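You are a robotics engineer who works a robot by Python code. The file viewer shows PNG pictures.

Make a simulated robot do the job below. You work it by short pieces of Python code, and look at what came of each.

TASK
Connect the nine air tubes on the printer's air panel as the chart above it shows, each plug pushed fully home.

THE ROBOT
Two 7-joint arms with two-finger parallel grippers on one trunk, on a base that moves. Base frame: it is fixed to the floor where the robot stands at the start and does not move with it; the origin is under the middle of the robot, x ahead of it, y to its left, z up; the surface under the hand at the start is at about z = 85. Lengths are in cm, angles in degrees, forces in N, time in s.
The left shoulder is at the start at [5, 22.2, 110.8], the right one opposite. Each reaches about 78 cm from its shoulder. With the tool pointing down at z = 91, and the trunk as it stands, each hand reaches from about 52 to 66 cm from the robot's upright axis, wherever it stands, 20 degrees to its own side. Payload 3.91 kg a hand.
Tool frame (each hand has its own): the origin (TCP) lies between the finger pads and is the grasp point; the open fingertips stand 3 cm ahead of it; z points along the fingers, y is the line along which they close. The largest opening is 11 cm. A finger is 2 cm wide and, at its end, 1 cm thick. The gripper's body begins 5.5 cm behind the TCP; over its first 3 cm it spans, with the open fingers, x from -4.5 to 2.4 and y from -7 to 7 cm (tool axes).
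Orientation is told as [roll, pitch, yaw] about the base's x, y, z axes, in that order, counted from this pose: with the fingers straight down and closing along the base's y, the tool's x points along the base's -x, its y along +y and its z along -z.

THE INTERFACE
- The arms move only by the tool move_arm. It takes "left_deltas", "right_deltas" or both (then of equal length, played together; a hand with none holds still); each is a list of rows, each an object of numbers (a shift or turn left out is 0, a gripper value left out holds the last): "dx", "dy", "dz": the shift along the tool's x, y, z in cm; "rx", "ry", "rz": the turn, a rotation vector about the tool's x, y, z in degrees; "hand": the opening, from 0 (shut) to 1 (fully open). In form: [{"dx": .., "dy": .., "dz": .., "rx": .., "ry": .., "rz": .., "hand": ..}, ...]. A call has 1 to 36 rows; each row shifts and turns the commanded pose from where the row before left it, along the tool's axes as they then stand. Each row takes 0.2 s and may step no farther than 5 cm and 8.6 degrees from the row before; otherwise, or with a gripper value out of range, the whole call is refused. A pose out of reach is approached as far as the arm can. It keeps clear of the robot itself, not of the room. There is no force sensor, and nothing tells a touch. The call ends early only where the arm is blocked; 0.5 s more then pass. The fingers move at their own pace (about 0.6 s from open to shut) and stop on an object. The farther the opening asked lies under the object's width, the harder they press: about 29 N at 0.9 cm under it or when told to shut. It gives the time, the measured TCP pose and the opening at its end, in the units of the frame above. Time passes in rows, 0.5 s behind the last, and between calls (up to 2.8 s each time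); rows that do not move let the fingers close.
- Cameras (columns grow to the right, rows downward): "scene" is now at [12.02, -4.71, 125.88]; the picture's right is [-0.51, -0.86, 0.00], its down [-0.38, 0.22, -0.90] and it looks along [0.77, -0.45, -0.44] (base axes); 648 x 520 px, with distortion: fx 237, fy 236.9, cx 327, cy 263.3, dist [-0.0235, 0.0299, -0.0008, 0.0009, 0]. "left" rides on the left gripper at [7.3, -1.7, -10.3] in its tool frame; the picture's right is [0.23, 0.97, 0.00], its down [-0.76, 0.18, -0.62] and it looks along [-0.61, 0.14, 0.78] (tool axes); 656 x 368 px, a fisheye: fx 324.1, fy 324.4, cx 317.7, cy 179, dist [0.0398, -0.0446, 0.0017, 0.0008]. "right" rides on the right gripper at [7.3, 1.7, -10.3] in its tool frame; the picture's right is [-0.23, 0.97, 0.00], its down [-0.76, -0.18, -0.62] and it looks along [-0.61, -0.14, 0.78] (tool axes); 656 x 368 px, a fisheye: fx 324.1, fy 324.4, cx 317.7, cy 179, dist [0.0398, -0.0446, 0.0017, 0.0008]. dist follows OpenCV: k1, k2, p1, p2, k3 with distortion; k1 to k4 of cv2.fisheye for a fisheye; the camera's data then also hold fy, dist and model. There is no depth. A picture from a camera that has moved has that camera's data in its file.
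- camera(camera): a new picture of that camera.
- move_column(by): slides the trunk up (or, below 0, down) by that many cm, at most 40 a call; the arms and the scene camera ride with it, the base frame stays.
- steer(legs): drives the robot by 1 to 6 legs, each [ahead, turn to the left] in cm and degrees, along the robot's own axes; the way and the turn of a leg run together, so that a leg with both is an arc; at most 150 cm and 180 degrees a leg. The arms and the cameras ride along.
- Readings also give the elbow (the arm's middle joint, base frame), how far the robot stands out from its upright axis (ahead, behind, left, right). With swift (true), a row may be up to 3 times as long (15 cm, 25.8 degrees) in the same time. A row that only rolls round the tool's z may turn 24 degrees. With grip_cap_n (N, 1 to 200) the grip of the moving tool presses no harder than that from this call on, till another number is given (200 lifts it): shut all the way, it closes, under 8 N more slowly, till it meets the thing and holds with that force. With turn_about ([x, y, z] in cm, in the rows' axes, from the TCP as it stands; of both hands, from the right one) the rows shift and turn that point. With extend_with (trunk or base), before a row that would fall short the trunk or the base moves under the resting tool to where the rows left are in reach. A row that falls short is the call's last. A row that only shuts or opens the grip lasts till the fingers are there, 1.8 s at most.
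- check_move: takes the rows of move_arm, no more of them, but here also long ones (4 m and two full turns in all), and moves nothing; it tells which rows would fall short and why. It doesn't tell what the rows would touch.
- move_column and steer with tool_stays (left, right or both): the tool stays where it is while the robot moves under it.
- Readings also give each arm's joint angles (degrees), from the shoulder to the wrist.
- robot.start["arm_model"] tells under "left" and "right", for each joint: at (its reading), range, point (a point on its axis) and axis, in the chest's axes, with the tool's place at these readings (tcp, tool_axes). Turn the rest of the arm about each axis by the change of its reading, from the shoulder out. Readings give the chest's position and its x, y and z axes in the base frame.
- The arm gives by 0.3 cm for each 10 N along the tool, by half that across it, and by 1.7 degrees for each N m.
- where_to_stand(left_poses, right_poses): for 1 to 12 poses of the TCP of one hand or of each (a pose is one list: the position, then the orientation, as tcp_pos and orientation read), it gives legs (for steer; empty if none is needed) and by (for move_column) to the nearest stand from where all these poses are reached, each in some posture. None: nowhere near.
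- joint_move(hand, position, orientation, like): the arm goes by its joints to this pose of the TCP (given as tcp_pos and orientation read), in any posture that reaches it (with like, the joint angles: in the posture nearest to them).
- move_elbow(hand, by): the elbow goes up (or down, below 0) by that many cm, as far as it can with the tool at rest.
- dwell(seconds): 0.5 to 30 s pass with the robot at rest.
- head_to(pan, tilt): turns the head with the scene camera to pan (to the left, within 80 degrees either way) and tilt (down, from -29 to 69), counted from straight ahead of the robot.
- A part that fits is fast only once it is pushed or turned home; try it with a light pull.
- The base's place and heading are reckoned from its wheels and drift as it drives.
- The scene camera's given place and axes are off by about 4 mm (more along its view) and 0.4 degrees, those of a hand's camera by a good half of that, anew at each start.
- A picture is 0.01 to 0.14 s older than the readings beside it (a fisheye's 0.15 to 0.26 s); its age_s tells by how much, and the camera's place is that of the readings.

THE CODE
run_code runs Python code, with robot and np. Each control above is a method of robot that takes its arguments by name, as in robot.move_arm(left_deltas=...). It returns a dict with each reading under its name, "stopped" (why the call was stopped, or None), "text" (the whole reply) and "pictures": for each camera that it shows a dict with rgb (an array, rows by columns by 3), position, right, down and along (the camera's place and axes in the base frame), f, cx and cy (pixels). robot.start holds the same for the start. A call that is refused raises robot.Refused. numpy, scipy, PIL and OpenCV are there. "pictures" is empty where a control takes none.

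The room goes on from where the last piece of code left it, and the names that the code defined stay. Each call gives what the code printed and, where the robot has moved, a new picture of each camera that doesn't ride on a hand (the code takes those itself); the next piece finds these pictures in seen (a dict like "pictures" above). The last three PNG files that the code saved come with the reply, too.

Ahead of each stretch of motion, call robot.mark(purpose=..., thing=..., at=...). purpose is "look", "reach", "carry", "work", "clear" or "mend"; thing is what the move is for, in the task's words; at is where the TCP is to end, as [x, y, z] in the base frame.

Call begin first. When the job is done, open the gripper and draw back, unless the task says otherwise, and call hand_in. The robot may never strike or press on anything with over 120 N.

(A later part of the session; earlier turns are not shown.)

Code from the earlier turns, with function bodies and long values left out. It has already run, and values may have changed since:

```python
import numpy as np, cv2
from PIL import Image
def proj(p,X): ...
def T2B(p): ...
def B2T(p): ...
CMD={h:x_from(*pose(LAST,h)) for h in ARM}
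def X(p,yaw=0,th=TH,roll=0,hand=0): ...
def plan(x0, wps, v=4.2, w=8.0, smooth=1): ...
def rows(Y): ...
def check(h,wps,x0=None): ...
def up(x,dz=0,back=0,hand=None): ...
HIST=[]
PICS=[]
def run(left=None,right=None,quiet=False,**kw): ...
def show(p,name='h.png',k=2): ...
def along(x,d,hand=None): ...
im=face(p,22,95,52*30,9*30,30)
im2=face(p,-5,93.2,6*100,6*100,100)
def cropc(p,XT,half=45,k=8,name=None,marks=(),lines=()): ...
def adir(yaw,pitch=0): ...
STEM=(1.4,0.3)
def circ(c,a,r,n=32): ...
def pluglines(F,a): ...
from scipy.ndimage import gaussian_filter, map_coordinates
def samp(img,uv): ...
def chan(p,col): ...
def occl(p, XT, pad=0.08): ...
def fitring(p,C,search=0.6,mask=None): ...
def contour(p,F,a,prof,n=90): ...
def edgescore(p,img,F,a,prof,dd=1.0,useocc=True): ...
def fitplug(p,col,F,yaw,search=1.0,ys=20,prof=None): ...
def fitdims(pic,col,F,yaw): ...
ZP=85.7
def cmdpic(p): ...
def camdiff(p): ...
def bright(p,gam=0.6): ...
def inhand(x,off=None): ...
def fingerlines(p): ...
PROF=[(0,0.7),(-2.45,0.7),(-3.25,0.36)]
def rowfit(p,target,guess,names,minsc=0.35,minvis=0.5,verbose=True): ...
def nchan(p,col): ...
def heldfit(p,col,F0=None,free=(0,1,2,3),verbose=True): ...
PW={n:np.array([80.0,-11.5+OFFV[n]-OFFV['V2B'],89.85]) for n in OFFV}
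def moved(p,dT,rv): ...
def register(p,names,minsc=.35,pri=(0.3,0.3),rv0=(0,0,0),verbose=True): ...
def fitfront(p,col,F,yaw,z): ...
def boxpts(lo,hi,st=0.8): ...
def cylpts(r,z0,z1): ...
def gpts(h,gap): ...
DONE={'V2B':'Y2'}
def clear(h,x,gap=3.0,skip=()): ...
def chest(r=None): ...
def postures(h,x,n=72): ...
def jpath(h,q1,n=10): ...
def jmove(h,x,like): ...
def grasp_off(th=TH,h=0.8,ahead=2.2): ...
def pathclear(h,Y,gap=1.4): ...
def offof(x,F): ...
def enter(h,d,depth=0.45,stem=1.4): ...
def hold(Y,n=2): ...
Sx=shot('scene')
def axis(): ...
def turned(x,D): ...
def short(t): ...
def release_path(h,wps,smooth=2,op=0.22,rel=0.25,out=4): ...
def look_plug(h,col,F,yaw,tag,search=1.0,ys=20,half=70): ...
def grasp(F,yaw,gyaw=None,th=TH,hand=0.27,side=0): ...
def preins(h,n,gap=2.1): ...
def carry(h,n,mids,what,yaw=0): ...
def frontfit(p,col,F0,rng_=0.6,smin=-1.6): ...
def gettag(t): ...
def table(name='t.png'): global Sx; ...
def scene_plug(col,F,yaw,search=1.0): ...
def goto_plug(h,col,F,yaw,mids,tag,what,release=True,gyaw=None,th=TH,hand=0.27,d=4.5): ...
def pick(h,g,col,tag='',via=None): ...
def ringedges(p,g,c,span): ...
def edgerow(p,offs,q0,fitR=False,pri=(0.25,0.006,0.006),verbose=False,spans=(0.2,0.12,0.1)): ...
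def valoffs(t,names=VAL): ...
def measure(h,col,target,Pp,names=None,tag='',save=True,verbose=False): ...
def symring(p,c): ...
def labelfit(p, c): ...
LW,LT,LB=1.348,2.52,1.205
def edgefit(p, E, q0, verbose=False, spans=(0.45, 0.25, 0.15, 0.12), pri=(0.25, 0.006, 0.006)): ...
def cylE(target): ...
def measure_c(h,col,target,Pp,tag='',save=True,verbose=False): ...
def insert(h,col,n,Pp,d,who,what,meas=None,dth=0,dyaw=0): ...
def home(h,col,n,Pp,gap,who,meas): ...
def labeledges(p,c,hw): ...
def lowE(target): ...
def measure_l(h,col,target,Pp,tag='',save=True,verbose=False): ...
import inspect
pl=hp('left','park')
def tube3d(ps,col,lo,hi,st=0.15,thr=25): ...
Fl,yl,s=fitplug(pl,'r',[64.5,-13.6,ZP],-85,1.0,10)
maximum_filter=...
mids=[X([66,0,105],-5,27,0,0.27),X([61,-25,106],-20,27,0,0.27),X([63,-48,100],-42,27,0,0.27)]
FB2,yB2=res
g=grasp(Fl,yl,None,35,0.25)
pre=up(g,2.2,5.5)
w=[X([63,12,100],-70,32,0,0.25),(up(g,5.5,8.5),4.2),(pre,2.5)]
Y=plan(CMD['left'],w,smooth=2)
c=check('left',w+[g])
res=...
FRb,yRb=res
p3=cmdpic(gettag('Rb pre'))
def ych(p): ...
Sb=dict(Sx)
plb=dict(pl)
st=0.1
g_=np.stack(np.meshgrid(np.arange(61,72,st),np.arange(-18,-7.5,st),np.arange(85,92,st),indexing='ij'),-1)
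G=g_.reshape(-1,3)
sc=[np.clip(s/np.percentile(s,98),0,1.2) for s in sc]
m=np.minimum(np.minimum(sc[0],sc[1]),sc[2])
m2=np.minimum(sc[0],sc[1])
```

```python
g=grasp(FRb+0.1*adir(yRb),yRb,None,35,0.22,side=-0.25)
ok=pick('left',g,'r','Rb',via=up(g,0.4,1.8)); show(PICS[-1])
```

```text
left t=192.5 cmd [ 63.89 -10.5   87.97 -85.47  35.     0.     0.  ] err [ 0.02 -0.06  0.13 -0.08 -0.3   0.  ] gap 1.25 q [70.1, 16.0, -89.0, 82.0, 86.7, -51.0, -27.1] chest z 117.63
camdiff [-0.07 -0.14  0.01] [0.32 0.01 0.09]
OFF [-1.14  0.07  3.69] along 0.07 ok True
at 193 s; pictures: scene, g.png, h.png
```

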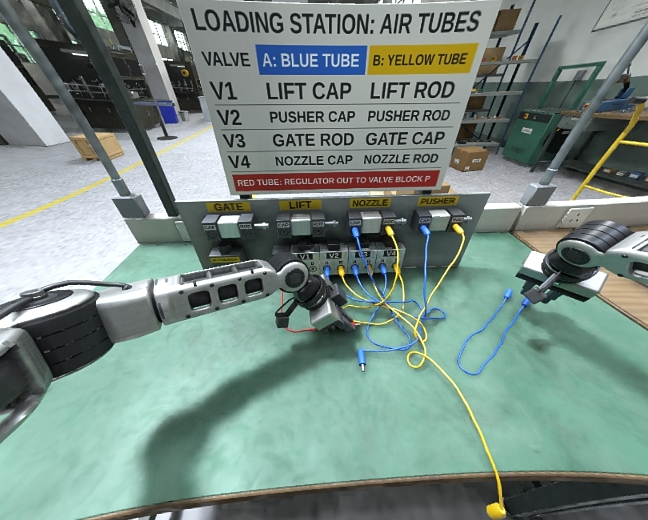

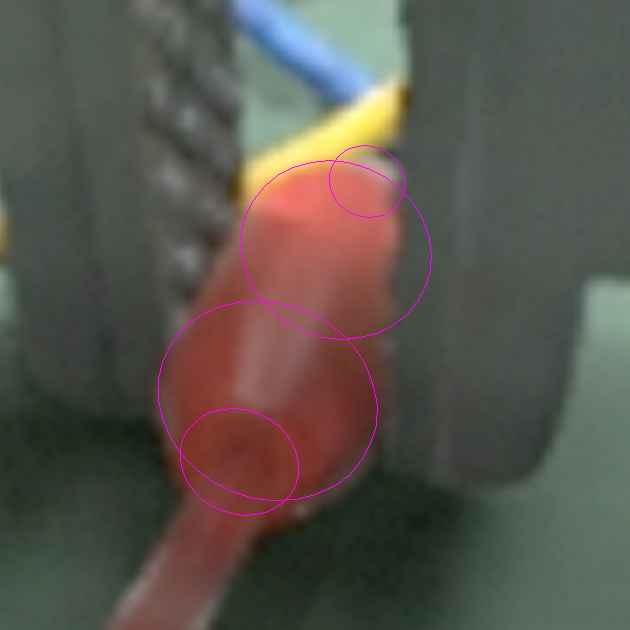

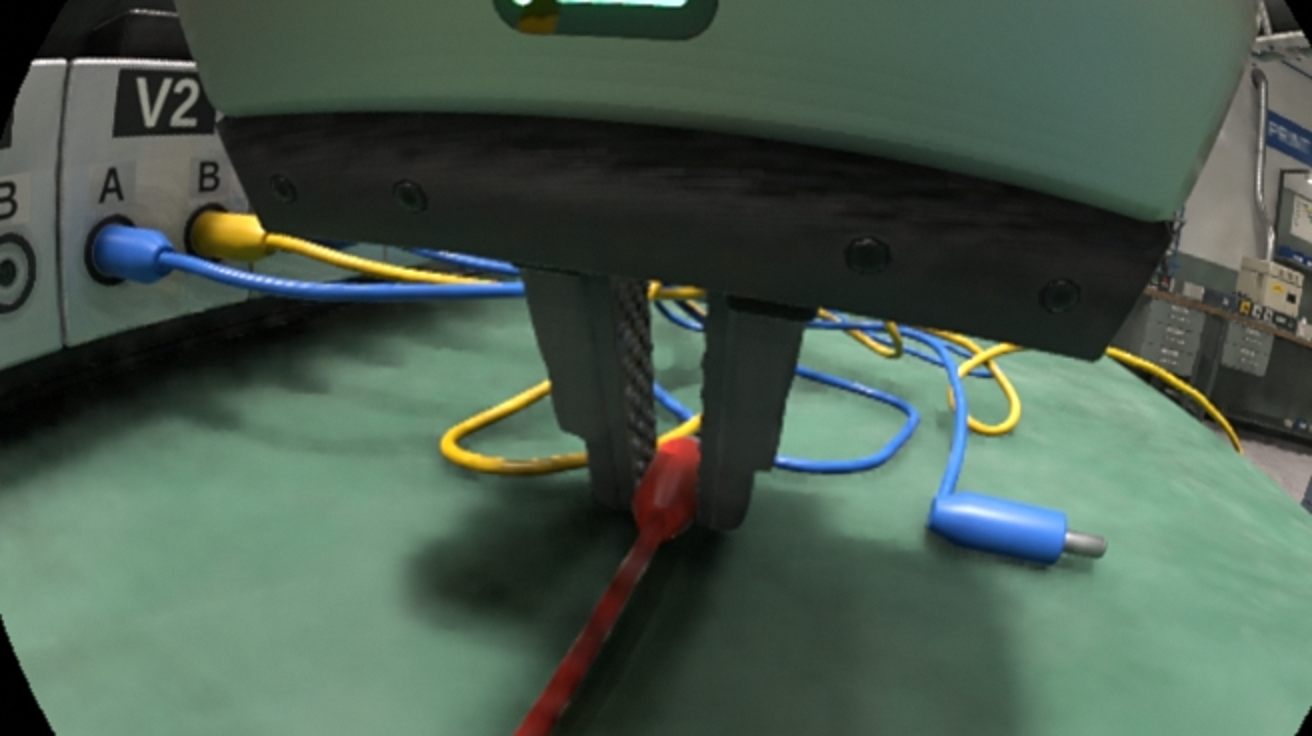

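```python
x=CMD['left'].copy()
mids=[(up(x,3,2),2.5),X([62,-1,98.5],-65,35,0,0),X([62.5,10,100],-30,35,0,0),X([68,17,96],-5,35,0,0)]
ok=carry('left','OUT',mids,'red tube plug to regulator OUT')
if ok: p,Pp,F=measure_l('left','r','OUT',PW['OUT'],tag='pre',verbose=True); show(p); table()
```

```text
18 (2.55, 'reg', 17) 16 rows: every row is in reach
left t=196.4 cmd [74.95 18.18 92.3   0.   35.    0.    0.  ] err [ 0.08 -0.1   0.06  0.21  0.    0.08] gap 1.24 q [74.5, 43.4, -85.9, 92.7, 49.9, -61.8, 56.0] chest z 117.57
{np.str_('P'): 44, np.str_('OUT'): 6, np.str_('V1A'): 48, np.str_('V1B'): 34, np.str_('V2A'): 0, np.str_('V2B'): 0, np.str_('V3A'): 0, np.str_('V3B'): 0, np.str_('V4A'): 0, np.str_('V4B'): 0} med 0.39 yaw -0.52 slope -0.33
pre camdiff [ 0.08 -0.16  0.03] [-0.04  0.13  0.2 ] port [80.15 18.37 89.8 ] port-plug [ 2.077  0.143 -0.129] off [-1.2   0.05  3.73] res 0.15
at 196 s; pictures: scene, c.png, h.png, t.png
```

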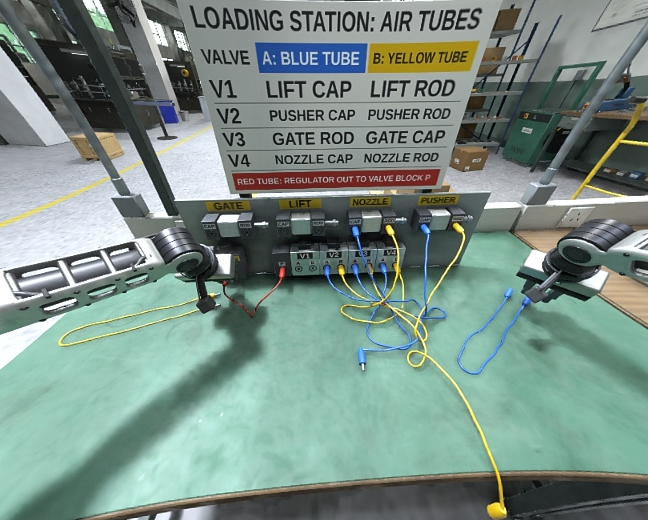

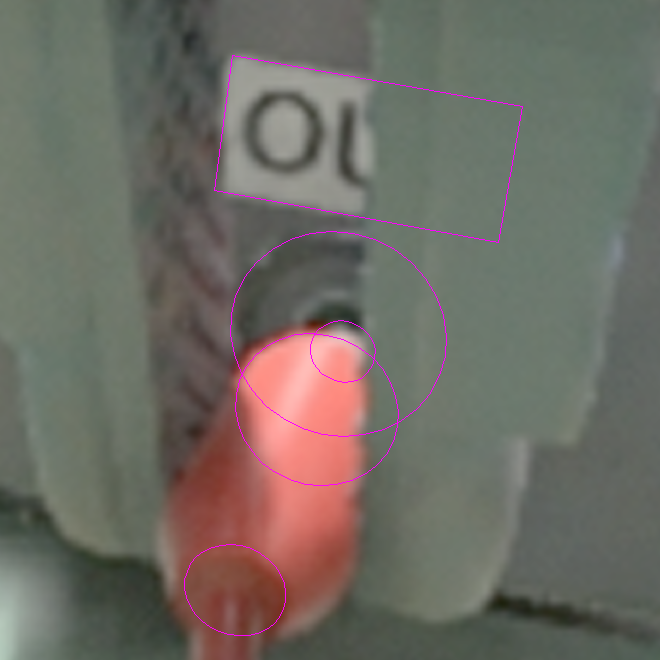

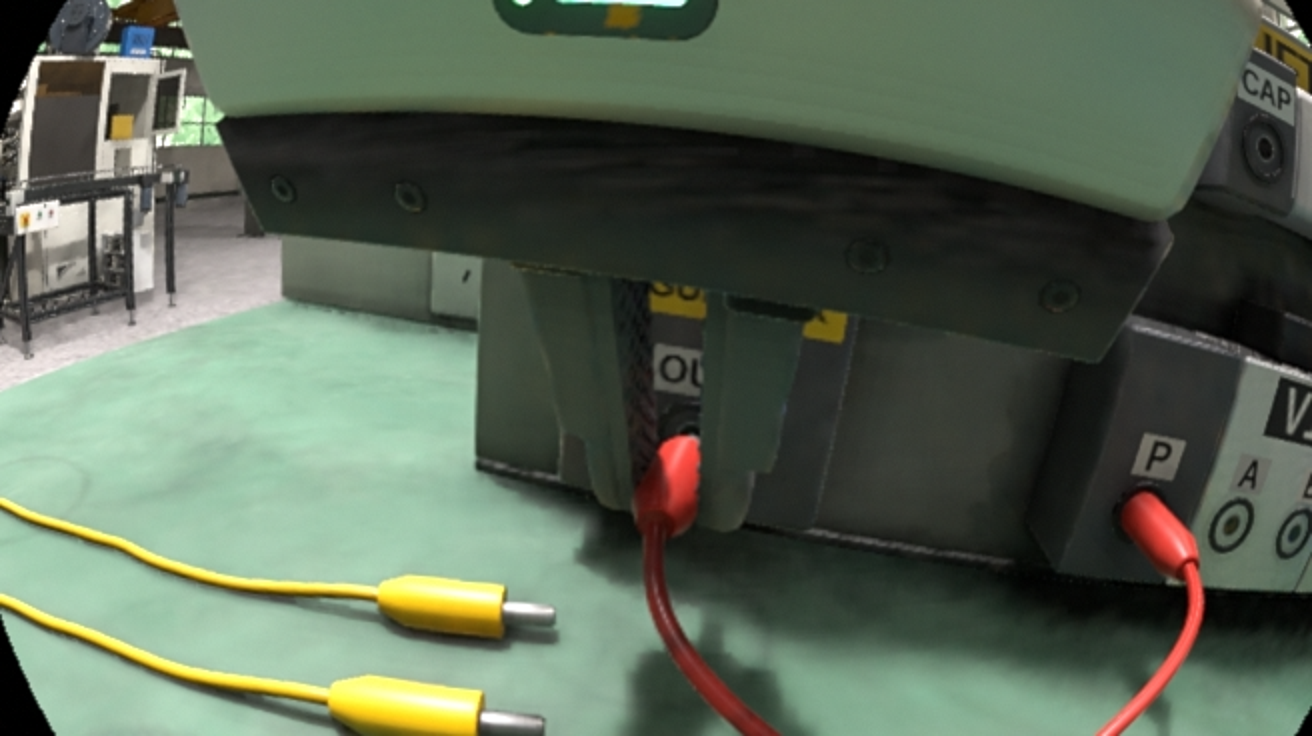

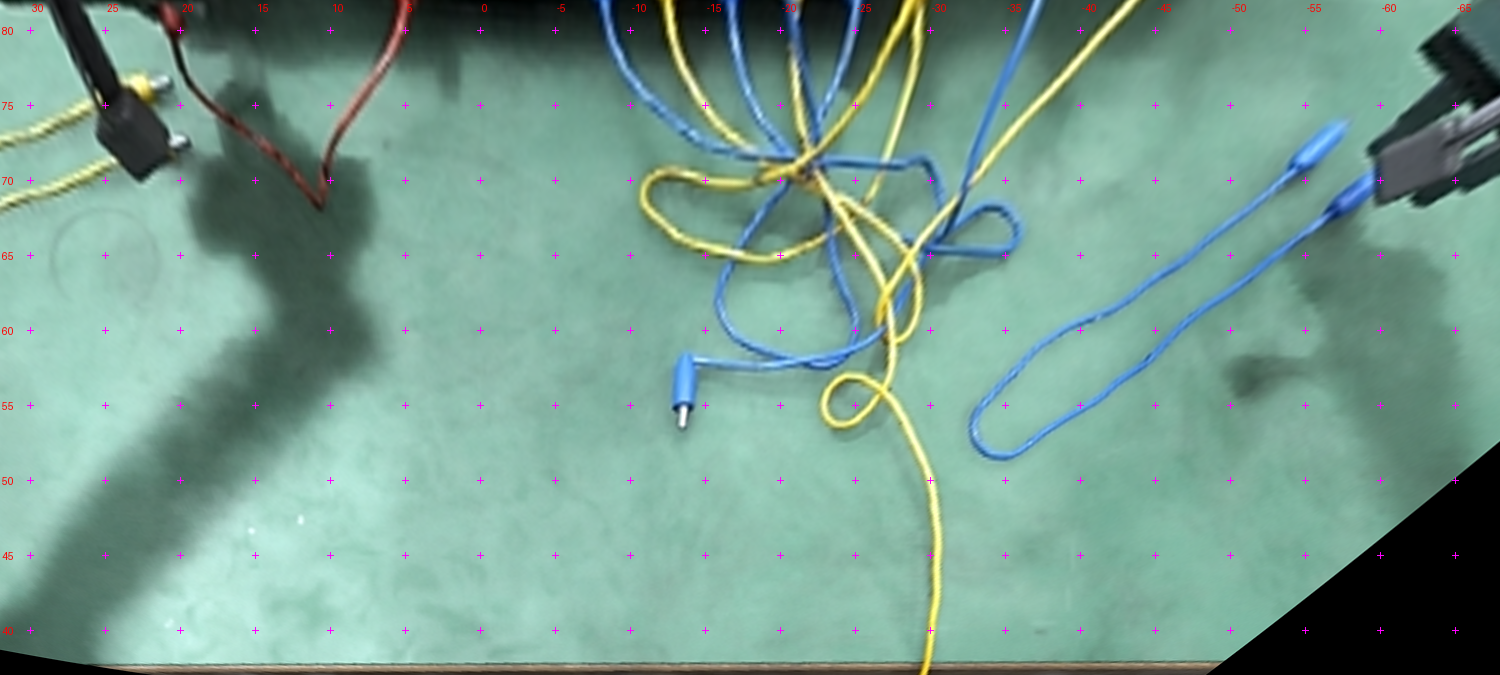

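```python
pc_=cmdpic(p)
a=np.array([1.,0,0])
def circ(c,r,n=40): t=np.linspace(0,2*np.pi,n); return c+np.stack([0*t,r*np.cos(t),r*np.sin(t)],1)
im1=cropc(bright(pc_),F+[0.7,0,0.1],half=20,k=16); im2=cropc(bright(pc_),F+[0.7,0,0.1],half=20,k=16,lines=pluglines(F,a)+[circ(Pp,0.32),circ(Pp,1.0)])
im=Image.new('RGB',(1280,640)); im.paste(im1,(0,0)); im.paste(im2,(640,0)); im.save('c.png')
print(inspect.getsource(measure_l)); print(PROF)
```

```text
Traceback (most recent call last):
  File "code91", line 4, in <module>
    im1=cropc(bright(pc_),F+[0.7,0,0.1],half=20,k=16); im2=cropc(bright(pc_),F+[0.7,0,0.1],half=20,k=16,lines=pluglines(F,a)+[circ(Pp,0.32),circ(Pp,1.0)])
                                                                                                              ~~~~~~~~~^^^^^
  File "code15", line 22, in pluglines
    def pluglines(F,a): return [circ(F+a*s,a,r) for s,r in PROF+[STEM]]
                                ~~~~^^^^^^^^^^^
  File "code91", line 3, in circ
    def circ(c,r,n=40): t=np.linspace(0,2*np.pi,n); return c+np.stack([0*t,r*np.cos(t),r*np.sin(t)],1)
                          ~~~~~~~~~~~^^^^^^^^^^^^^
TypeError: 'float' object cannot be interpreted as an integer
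at 196 s; pictures: none, as the robot has not moved
```

```python
import linecache,re
found=[]
for k in sorted([k for k in linecache.cache if str(k).startswith('code')],key=lambda s:int(s[4:])):
    src=linecache.getlines(k)
    for i,l in enumerate(src):
        if l.startswith('def circ('): print(k,''.join(src[i:i+4])); found.append((k,i))
```

```text
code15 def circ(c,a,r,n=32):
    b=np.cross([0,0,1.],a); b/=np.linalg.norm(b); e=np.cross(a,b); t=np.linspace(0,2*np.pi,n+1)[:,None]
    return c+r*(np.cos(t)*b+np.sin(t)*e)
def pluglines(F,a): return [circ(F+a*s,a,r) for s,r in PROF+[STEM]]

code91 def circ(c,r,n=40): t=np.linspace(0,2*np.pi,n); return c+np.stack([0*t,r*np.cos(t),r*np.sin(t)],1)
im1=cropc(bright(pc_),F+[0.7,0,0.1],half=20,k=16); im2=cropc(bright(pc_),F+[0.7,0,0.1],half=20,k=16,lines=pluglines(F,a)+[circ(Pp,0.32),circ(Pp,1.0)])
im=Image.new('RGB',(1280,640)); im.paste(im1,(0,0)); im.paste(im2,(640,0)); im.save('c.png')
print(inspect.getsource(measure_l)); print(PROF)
at 196 s; pictures: none, as the robot has not moved
```

```python
def circ(c,a,r,n=32):
    b=np.cross([0,0,1.],a); b/=np.linalg.norm(b); e=np.cross(a,b); t=np.linspace(0,2*np.pi,n+1)[:,None]
    return c+r*(np.cos(t)*b+np.sin(t)*e)
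def zoomfit(p,Pp,F,half=20,k=16):
    pc_=cmdpic(p); a=np.array([1.,0,0])
    im1=cropc(bright(pc_),F+[0.7,0,0.1],half=half,k=k); im2=cropc(bright(pc_),F+[0.7,0,0.1],half=half,k=k,lines=pluglines(F,a)+[circ(Pp,a,0.32),circ(Pp,a,1.0)])
    im=Image.new('RGB',(4*half*k,2*half*k)); im.paste(im1,(0,0)); im.paste(im2,(2*half*k,0)); im.save('z.png')
zoomfit(p,Pp,F)
print(PROF,STEM)
```

```text
[(0, 0.7), (-2.45, 0.7), (-3.25, 0.36)] (1.4, 0.3)
at 196 s; pictures: z.png
```

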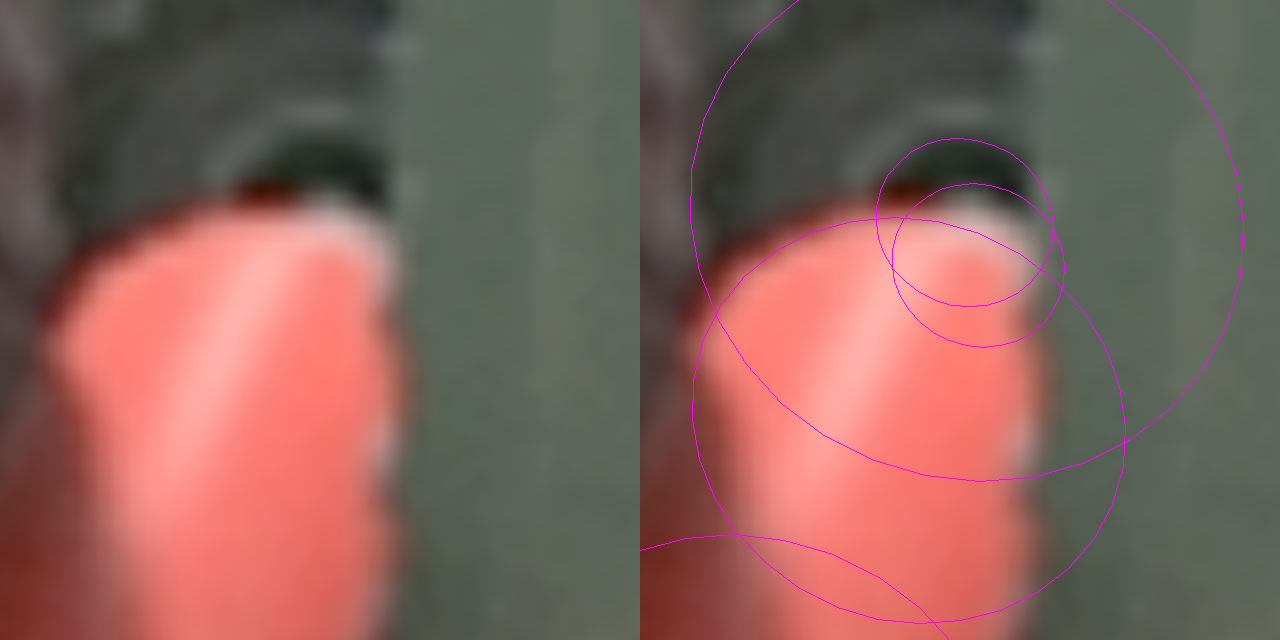

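```python
ok,Pq,F=insert('left','r','OUT',Pp,(Pp-F)+[0,0,0.05],'R','push red plug into regulator OUT',meas=measure_l); table()
print(ok)
```

```text
left t=197.7 cmd [76.22 18.32 92.22  0.   35.    0.    0.  ] err [-0.03  0.02  0.25  0.37  0.1   0.16] gap 1.24 q [74.7, 41.7, -86.5, 88.9, 50.7, -60.2, 54.4] chest z 117.82
enter camdiff [ 0.03 -0.06  0.12] [0.06 0.16 0.3 ] port [80.28 18.36 89.86] port-plug [ 0.932 -0.007  0.005] off [-1.2   0.04  3.73] res 0.11
left t=198.6 cmd [77.46 18.32 92.22  0.   35.    0.    0.  ] err [-0.43 -0.06  0.24  0.36 -0.6   0.17] gap 1.24 q [74.9, 40.2, -86.2, 85.9, 51.9, -60.0, 52.6] chest z 117.75
left t=199.3 cmd [76.61 18.32 92.22  0.   35.    0.    0.  ] err [0.35 0.06 0.13 0.05 0.5  0.  ] gap 1.24 q [74.5, 41.0, -86.0, 87.3, 50.6, -59.6, 53.6] chest z 117.8
pull camdiff [ 0.33 -0.05 -0.23] [ 0.19 -0.36  0.16] port [79.91 18.39 89.88] port-plug [0.199 0.027 0.024] off [-1.18  0.04  3.72] res 0.11
push err -0.43 pull err 0.35 HOME
True
at 199 s; pictures: scene, c.png, t.png
```

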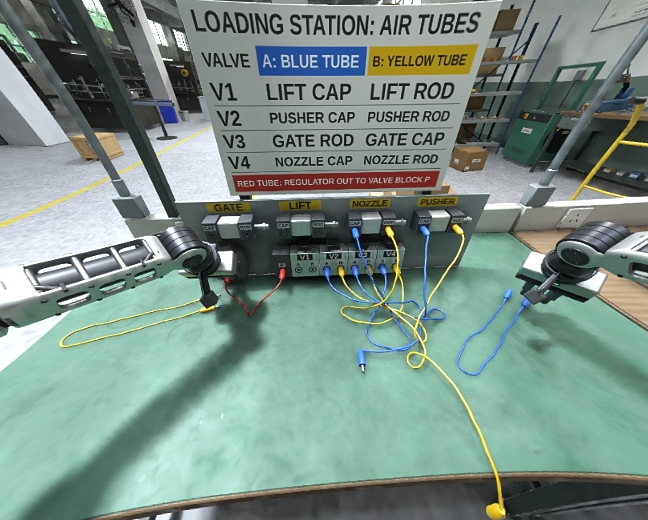

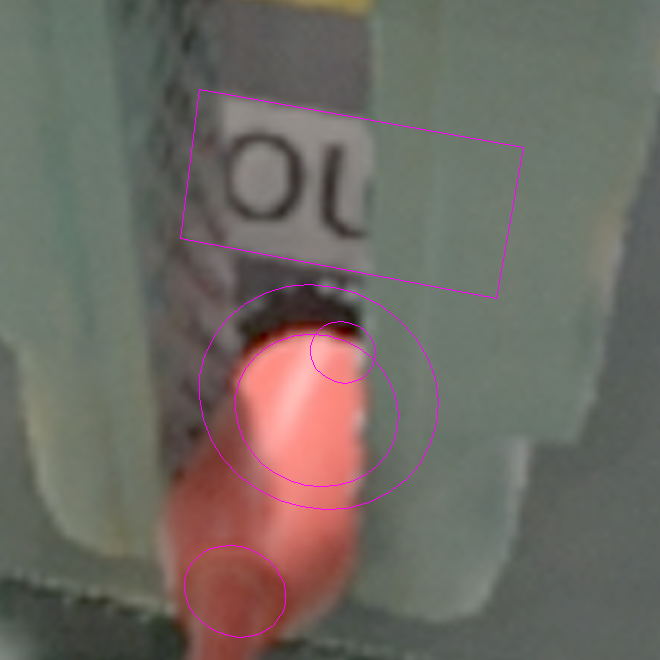

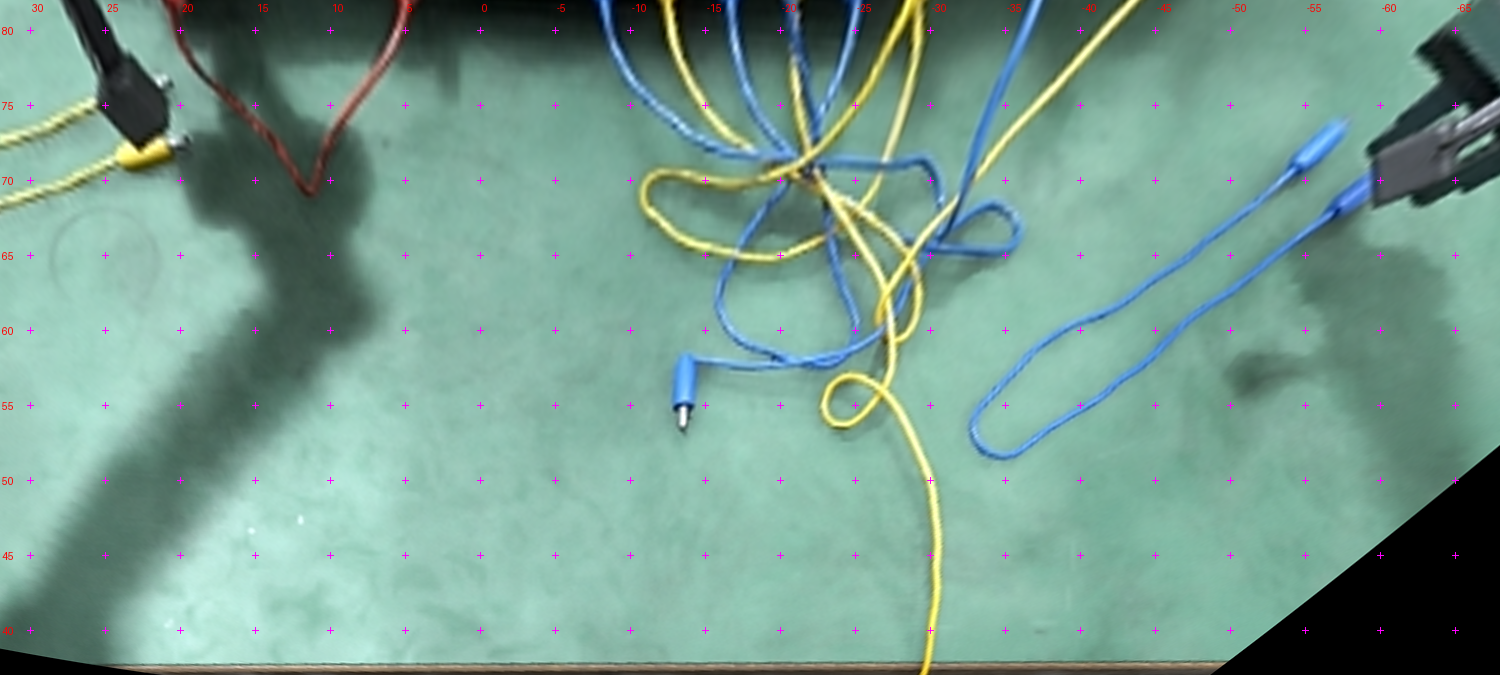

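```python
pq=cmdpic(gettag('OUT pull')); pq0=cmdpic(gettag('OUT pre'))
for P_ in (pq0,pl):
    print(fitplug(P_,'y',[76,21.9,ZP],-76,0.8,10),fitplug(P_,'y',[72.2,20.8,ZP],-76,0.8,10))
Ff,yf,_=fitplug(pq0,'y',[76,21.9,ZP],-76,0.8,10); Fn,yn,_=fitplug(pq0,'y',[72.2,20.8,ZP],-76,0.8,10)
for th in (27,35):
  for gy in (yf,-65,-55,-50,-40):
    g=grasp(Ff,yf,gy,th,0.29); print(th,round(gy),clear('left',g,3.2),clear('left',along(g,-4.5),3.2)[:1])
print(clear('left',grasp(Fn,yn),3.0))
show(gettag('OUT pull'))
```

```text
(array([75.64145615, 22.11818295, 85.7       ]), np.float64(-74.1398462642455), np.float64(5.665411006736731)) (array([71.80818589, 21.03895092, 85.7       ]), np.float64(-75.39998211669146), np.float64(4.6370507804319505))
(array([75.65143382, 22.1503685 , 85.7       ]), np.float64(-74.02788212926632), np.float64(6.553726078121526)) (array([71.84068866, 20.99277697, 85.7       ]), np.float64(-74.03456428303869), np.float64(6.799106189536335))
27 -74 [(2.46, 'reg'), (3.11, 'plate'), (5.14, 'OUT')] [(3.67, 'plate')]
27 -65 [(2.7, 'reg'), (3.4, 'plate'), (5.05, 'OUT')] [(4.17, 'reg')]
27 -55 [(3.02, 'reg'), (3.87, 'plate'), (4.79, 'OUT')] [(4.64, 'reg')]
27 -50 [(3.2, 'reg'), (4.15, 'plate'), (4.66, 'OUT')] [(4.87, 'reg')]
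27 -40 [(3.58, 'reg'), (4.3, 'OUT'), (4.84, 'plate')] [(5.14, 'OUT')]
35 -74 [(2.48, 'reg'), (3.49, 'plate'), (5.15, 'OUT')] [(4.24, 'reg')]
35 -65 [(2.63, 'reg'), (4.0, 'plate'), (5.06, 'OUT')] [(4.7, 'reg')]
35 -55 [(2.93, 'reg'), (4.7, 'plate'), (4.81, 'OUT')] [(5.2, 'reg')]
35 -50 [(3.12, 'reg'), (4.7, 'OUT'), (5.12, 'plate')] [(5.43, 'reg')]
35 -40 [(3.51, 'reg'), (4.38, 'OUT'), (5.82, 'plate')] [(5.69, 'OUT')]
[(3.6, 'reg'), (5.14, 'OUT'), (5.78, 'cylG')]
at 199 s; pictures: h.png
```

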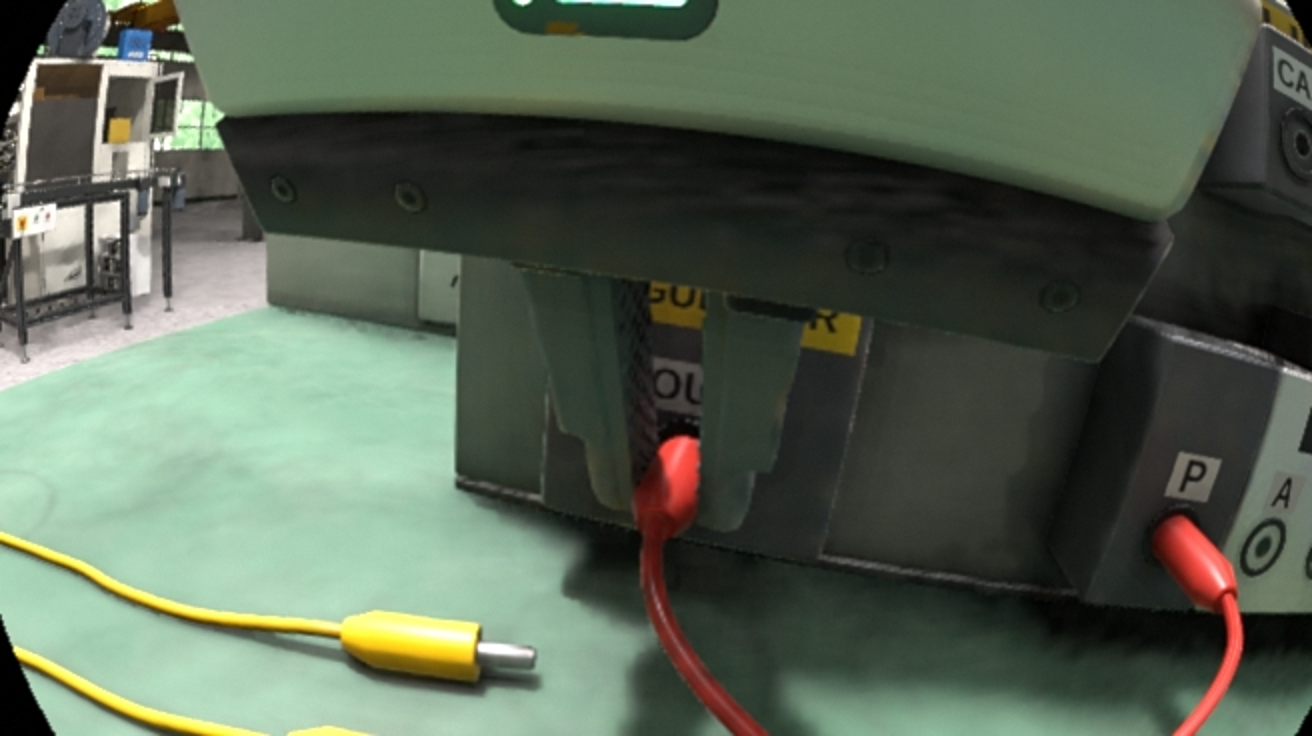

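```python
DONE['P']='R'
mids=[X([71.5,23,97.5],-30,30,0,0.27)]
res=goto_plug('left','y',Ff,yf,mids,'Y3a','yellow tube plug for V1 B',gyaw=-70); print(res); table()
```

```text
17 (2.33, 'OUT', 0) 13 rows: every row is in reach
left t=203.4 cmd [ 74.15  26.59  92.08 -70.    27.     0.     0.27] err [ 0.15 -0.17  0.03  0.15  0.2   0.  ] gap 2.93 q [75.0, 45.2, -79.1, 59.7, 105.1, -71.4, -63.4] chest z 117.39
plug [75.83 22.12 85.7 ] -73.6 6.22 camdiff (array([-0.02,  0.02, -0.03]), array([-0.05, -0.03,  0.15]))
(array([75.83350586, 22.12173083, 85.7       ]), np.float64(-73.58633930474862))
at 203 s; pictures: scene, h.png, c.png, t.png
```

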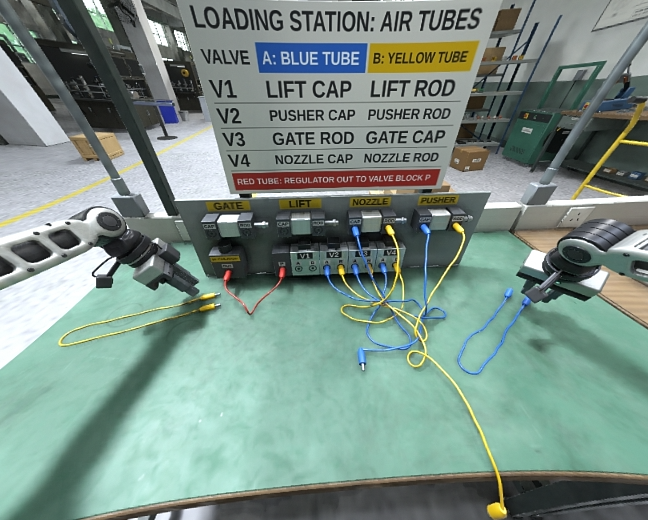

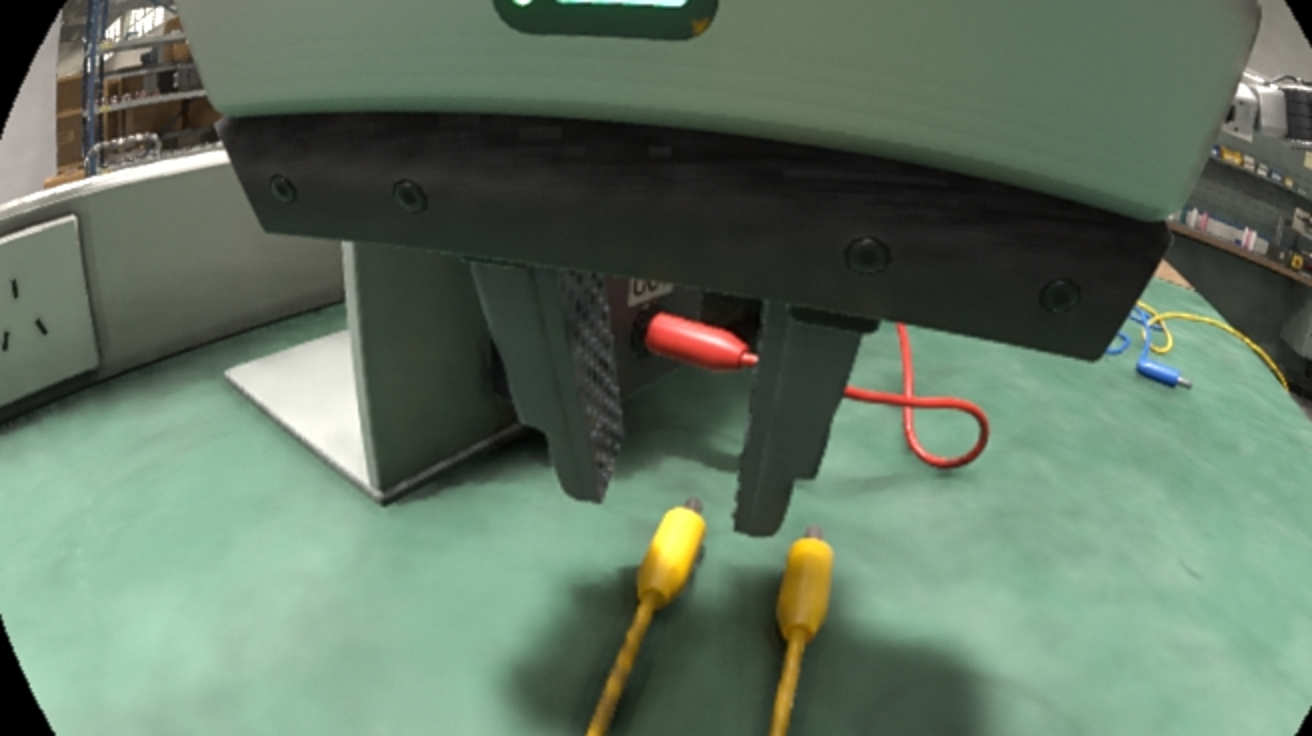

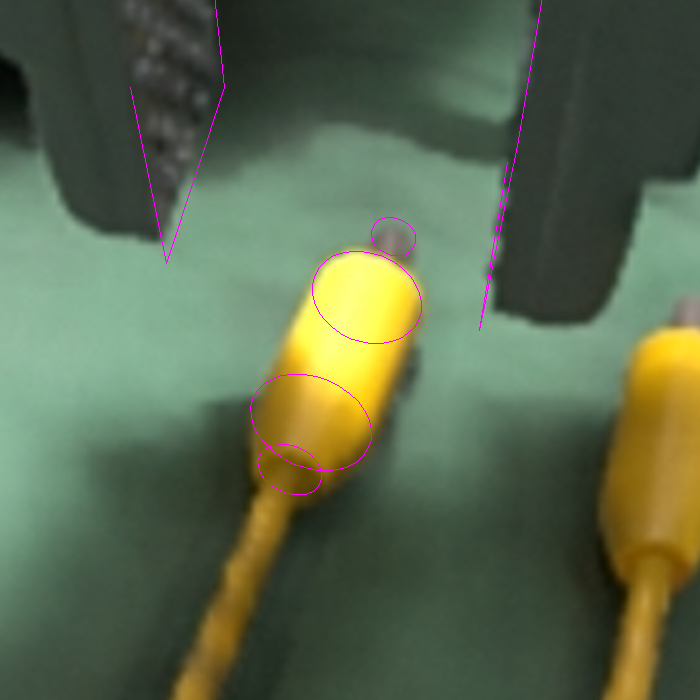

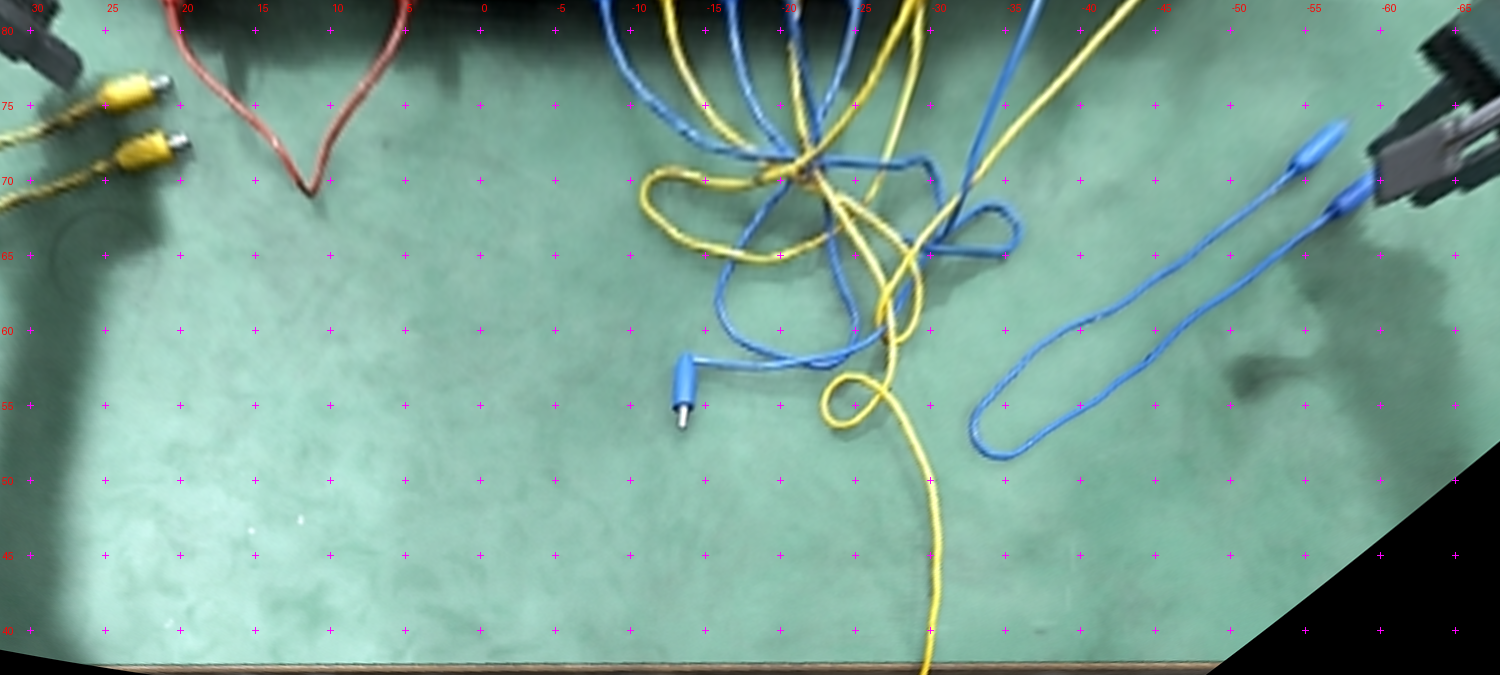

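```python
FY3,yY3=res
pq=cmdpic(gettag('Y3a pre')); cropc(bright(pq),[79,18.3,89.9],half=45,k=9,name='z.png',lines=pluglines(np.array([80.1,18.33,89.9]),adir(0))[:3]+[circ(np.array([80.1,18.33,89.9]),adir(0),1.04)])
g=grasp(FB2+0.1*adir(yB2),yB2,None,27,0.27)
robot.mark(purpose='reach',thing='blue tube plug for V1 A',at=list(T2B(g[:3])))
ok=pick('right',g,'b','B2a'); show(PICS[-1])
```

```text
right t=205.0 cmd [ 67.77 -57.34  88.07 -53.21  27.     0.     0.  ] err [-0.06  0.13  0.   -0.14 -0.3   0.  ] gap 1.25 q [72.2, 72.1, -90.4, 80.7, 60.0, -62.8, 75.5] chest z 117.39
camdiff [-0.07  0.11  0.2 ] [ 0.16  0.11 -0.11]
OFF [-1.32  0.03  3.44] along 0.07 ok True
at 205 s; pictures: scene, z.png, g.png, h.png
```

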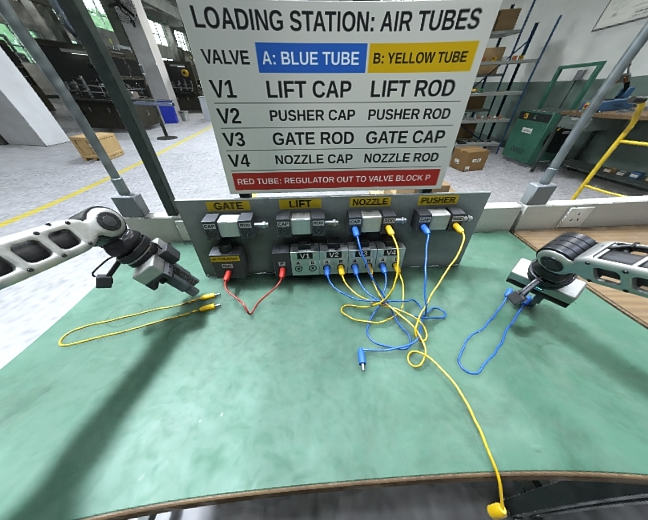

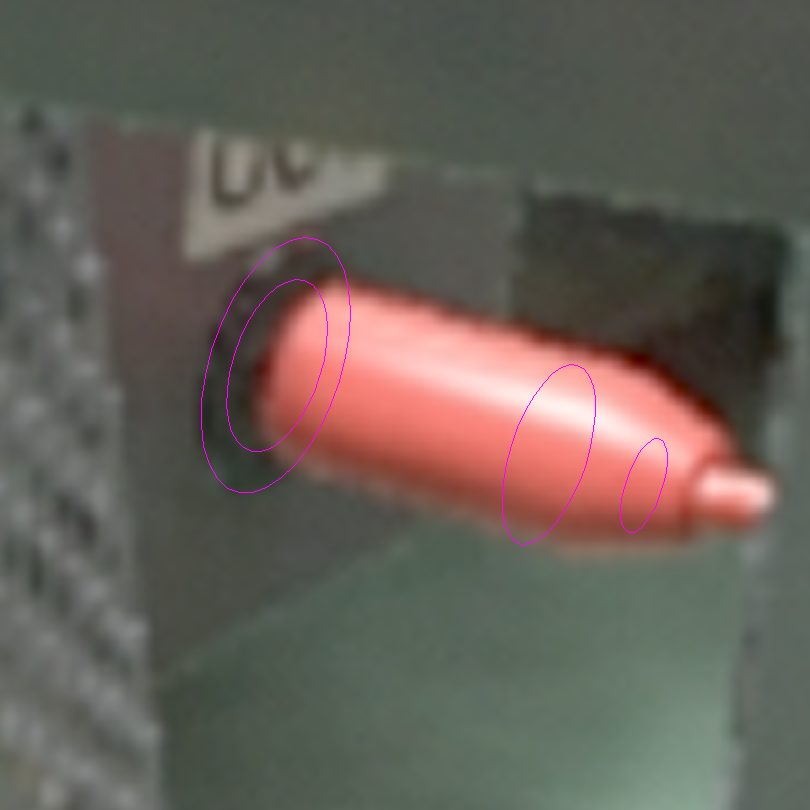

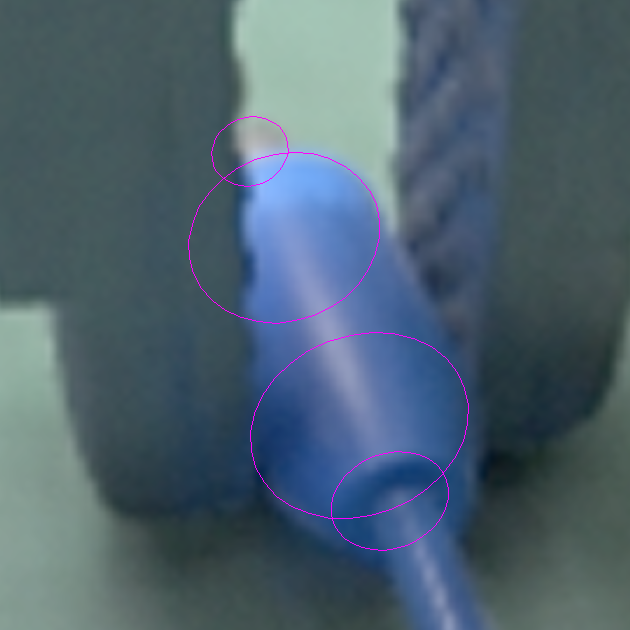

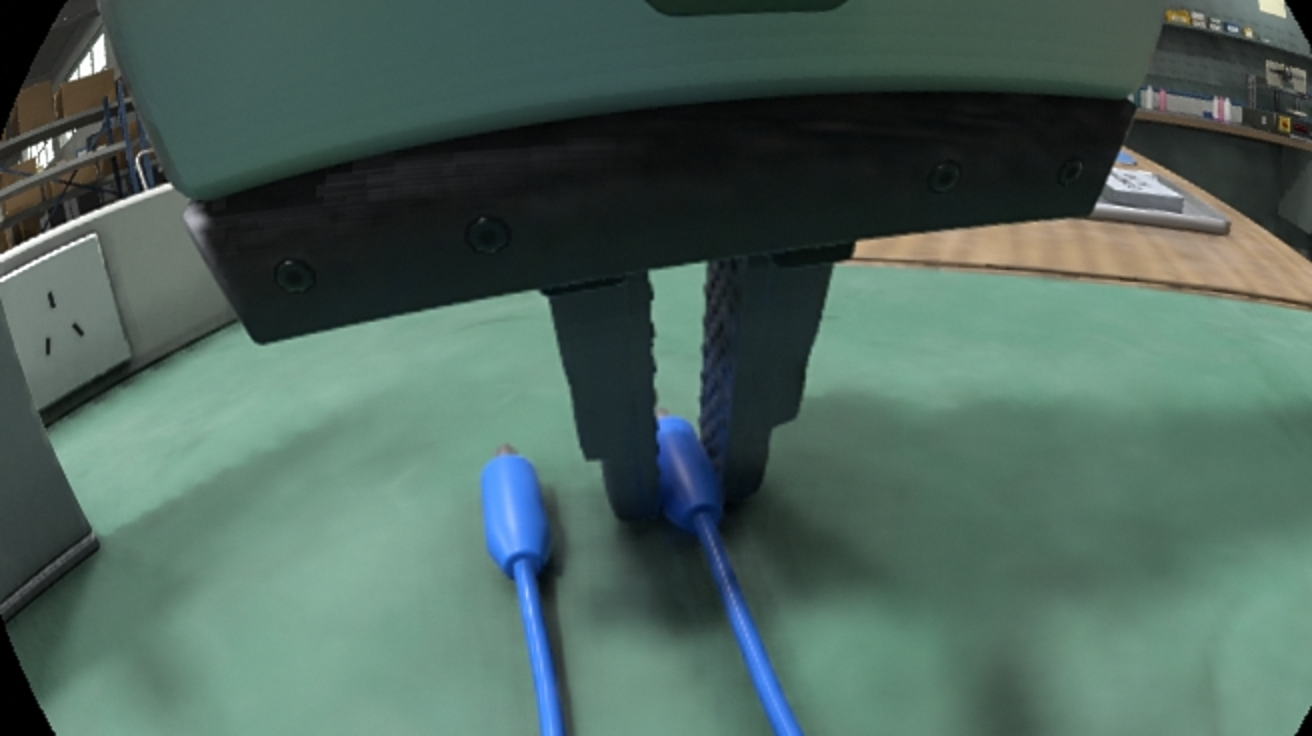

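```python
pq=cmdpic(gettag('Rb grasp')); pq2=cmdpic(gettag('Y3a pre')); pq3=cmdpic(gettag('Rb pre')); pq4=cmdpic(gettag('OUT pre'))
ims=[]
for q,c in ((pq,PW['V2A']),(pq3,PW['V2A']),(pq4,PW['P']),(pq2,np.array([80.1,18.33,89.9]))):
    c=np.array(c,float); ims.append(cropc(bright(q,.5),c-[1,0,0],half=36,k=8,lines=pluglines(c,adir(0))[:3]+[circ(c,adir(0),1.04)]))
im=Image.new('RGB',(1152,1152))
for i,t in enumerate(ims): im.paste(t,((i%2)*576,(i//2)*576))
im.save('z.png')
```

```text
at 205 s; pictures: z.png
```

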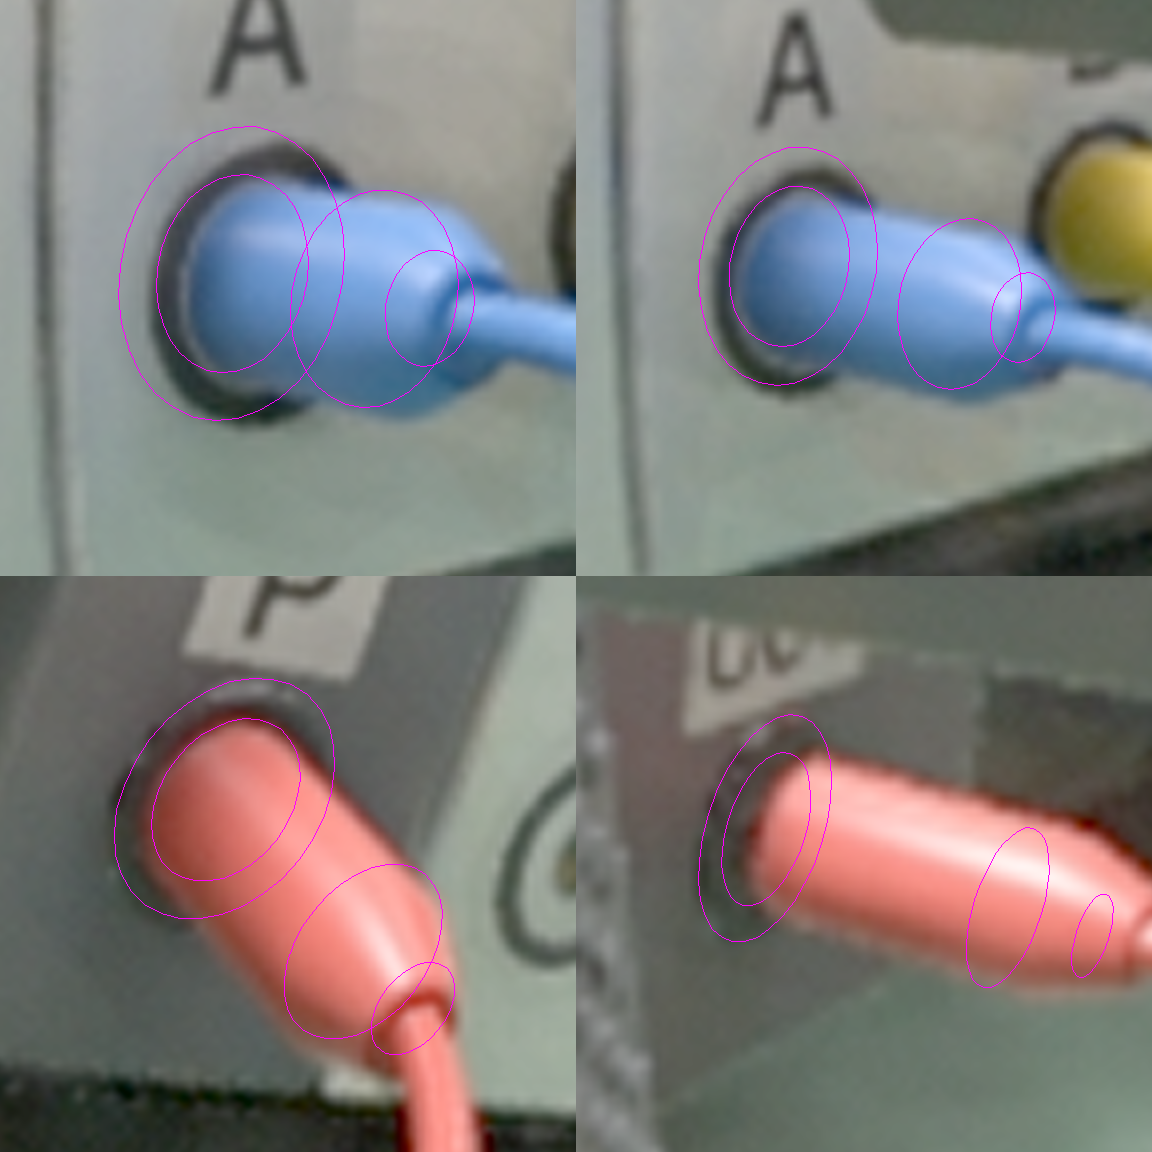

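```python
def stretch(p,lo,hi):
    q=dict(p); q['rgb']=(np.clip((p['rgb'].astype(float)-lo)/(hi-lo),0,1)*255).astype(np.uint8); return q
c=np.array([80.1,18.33,89.9]); hw=1.35; lab=c+np.array([[0,hw,LB],[0,hw,LT],[0,-hw,LT],[0,-hw,LB],[0,hw,LB]])
q=stretch(pq2,10,75)
im1=cropc(q,c+[0,0,.3],half=32,k=11); im2=cropc(q,c+[0,0,.3],half=32,k=11,lines=pluglines(c,adir(0))[:3]+[circ(c,adir(0),1.04),lab])
im=Image.new('RGB',(1408,704)); im.paste(im1,(0,0)); im.paste(im2,(704,0)); im.save('z.png')
print(B2T(np.array(pq2['position'])),LB,LT)
for t,h_,x_ in HIST[-12:]: print(t,h_,np.round(x_,2))
```

```text
[68.77291034 36.46090612 98.08407033] 1.205 2.52
Traceback (most recent call last):
  File "code99", line 8, in <module>
    for t,h_,x_ in HIST[-12:]: print(t,h_,np.round(x_,2))
        ^^^^^^^
ValueError: too many values to unpack (expected 3)
at 205 s; pictures: z.png
```

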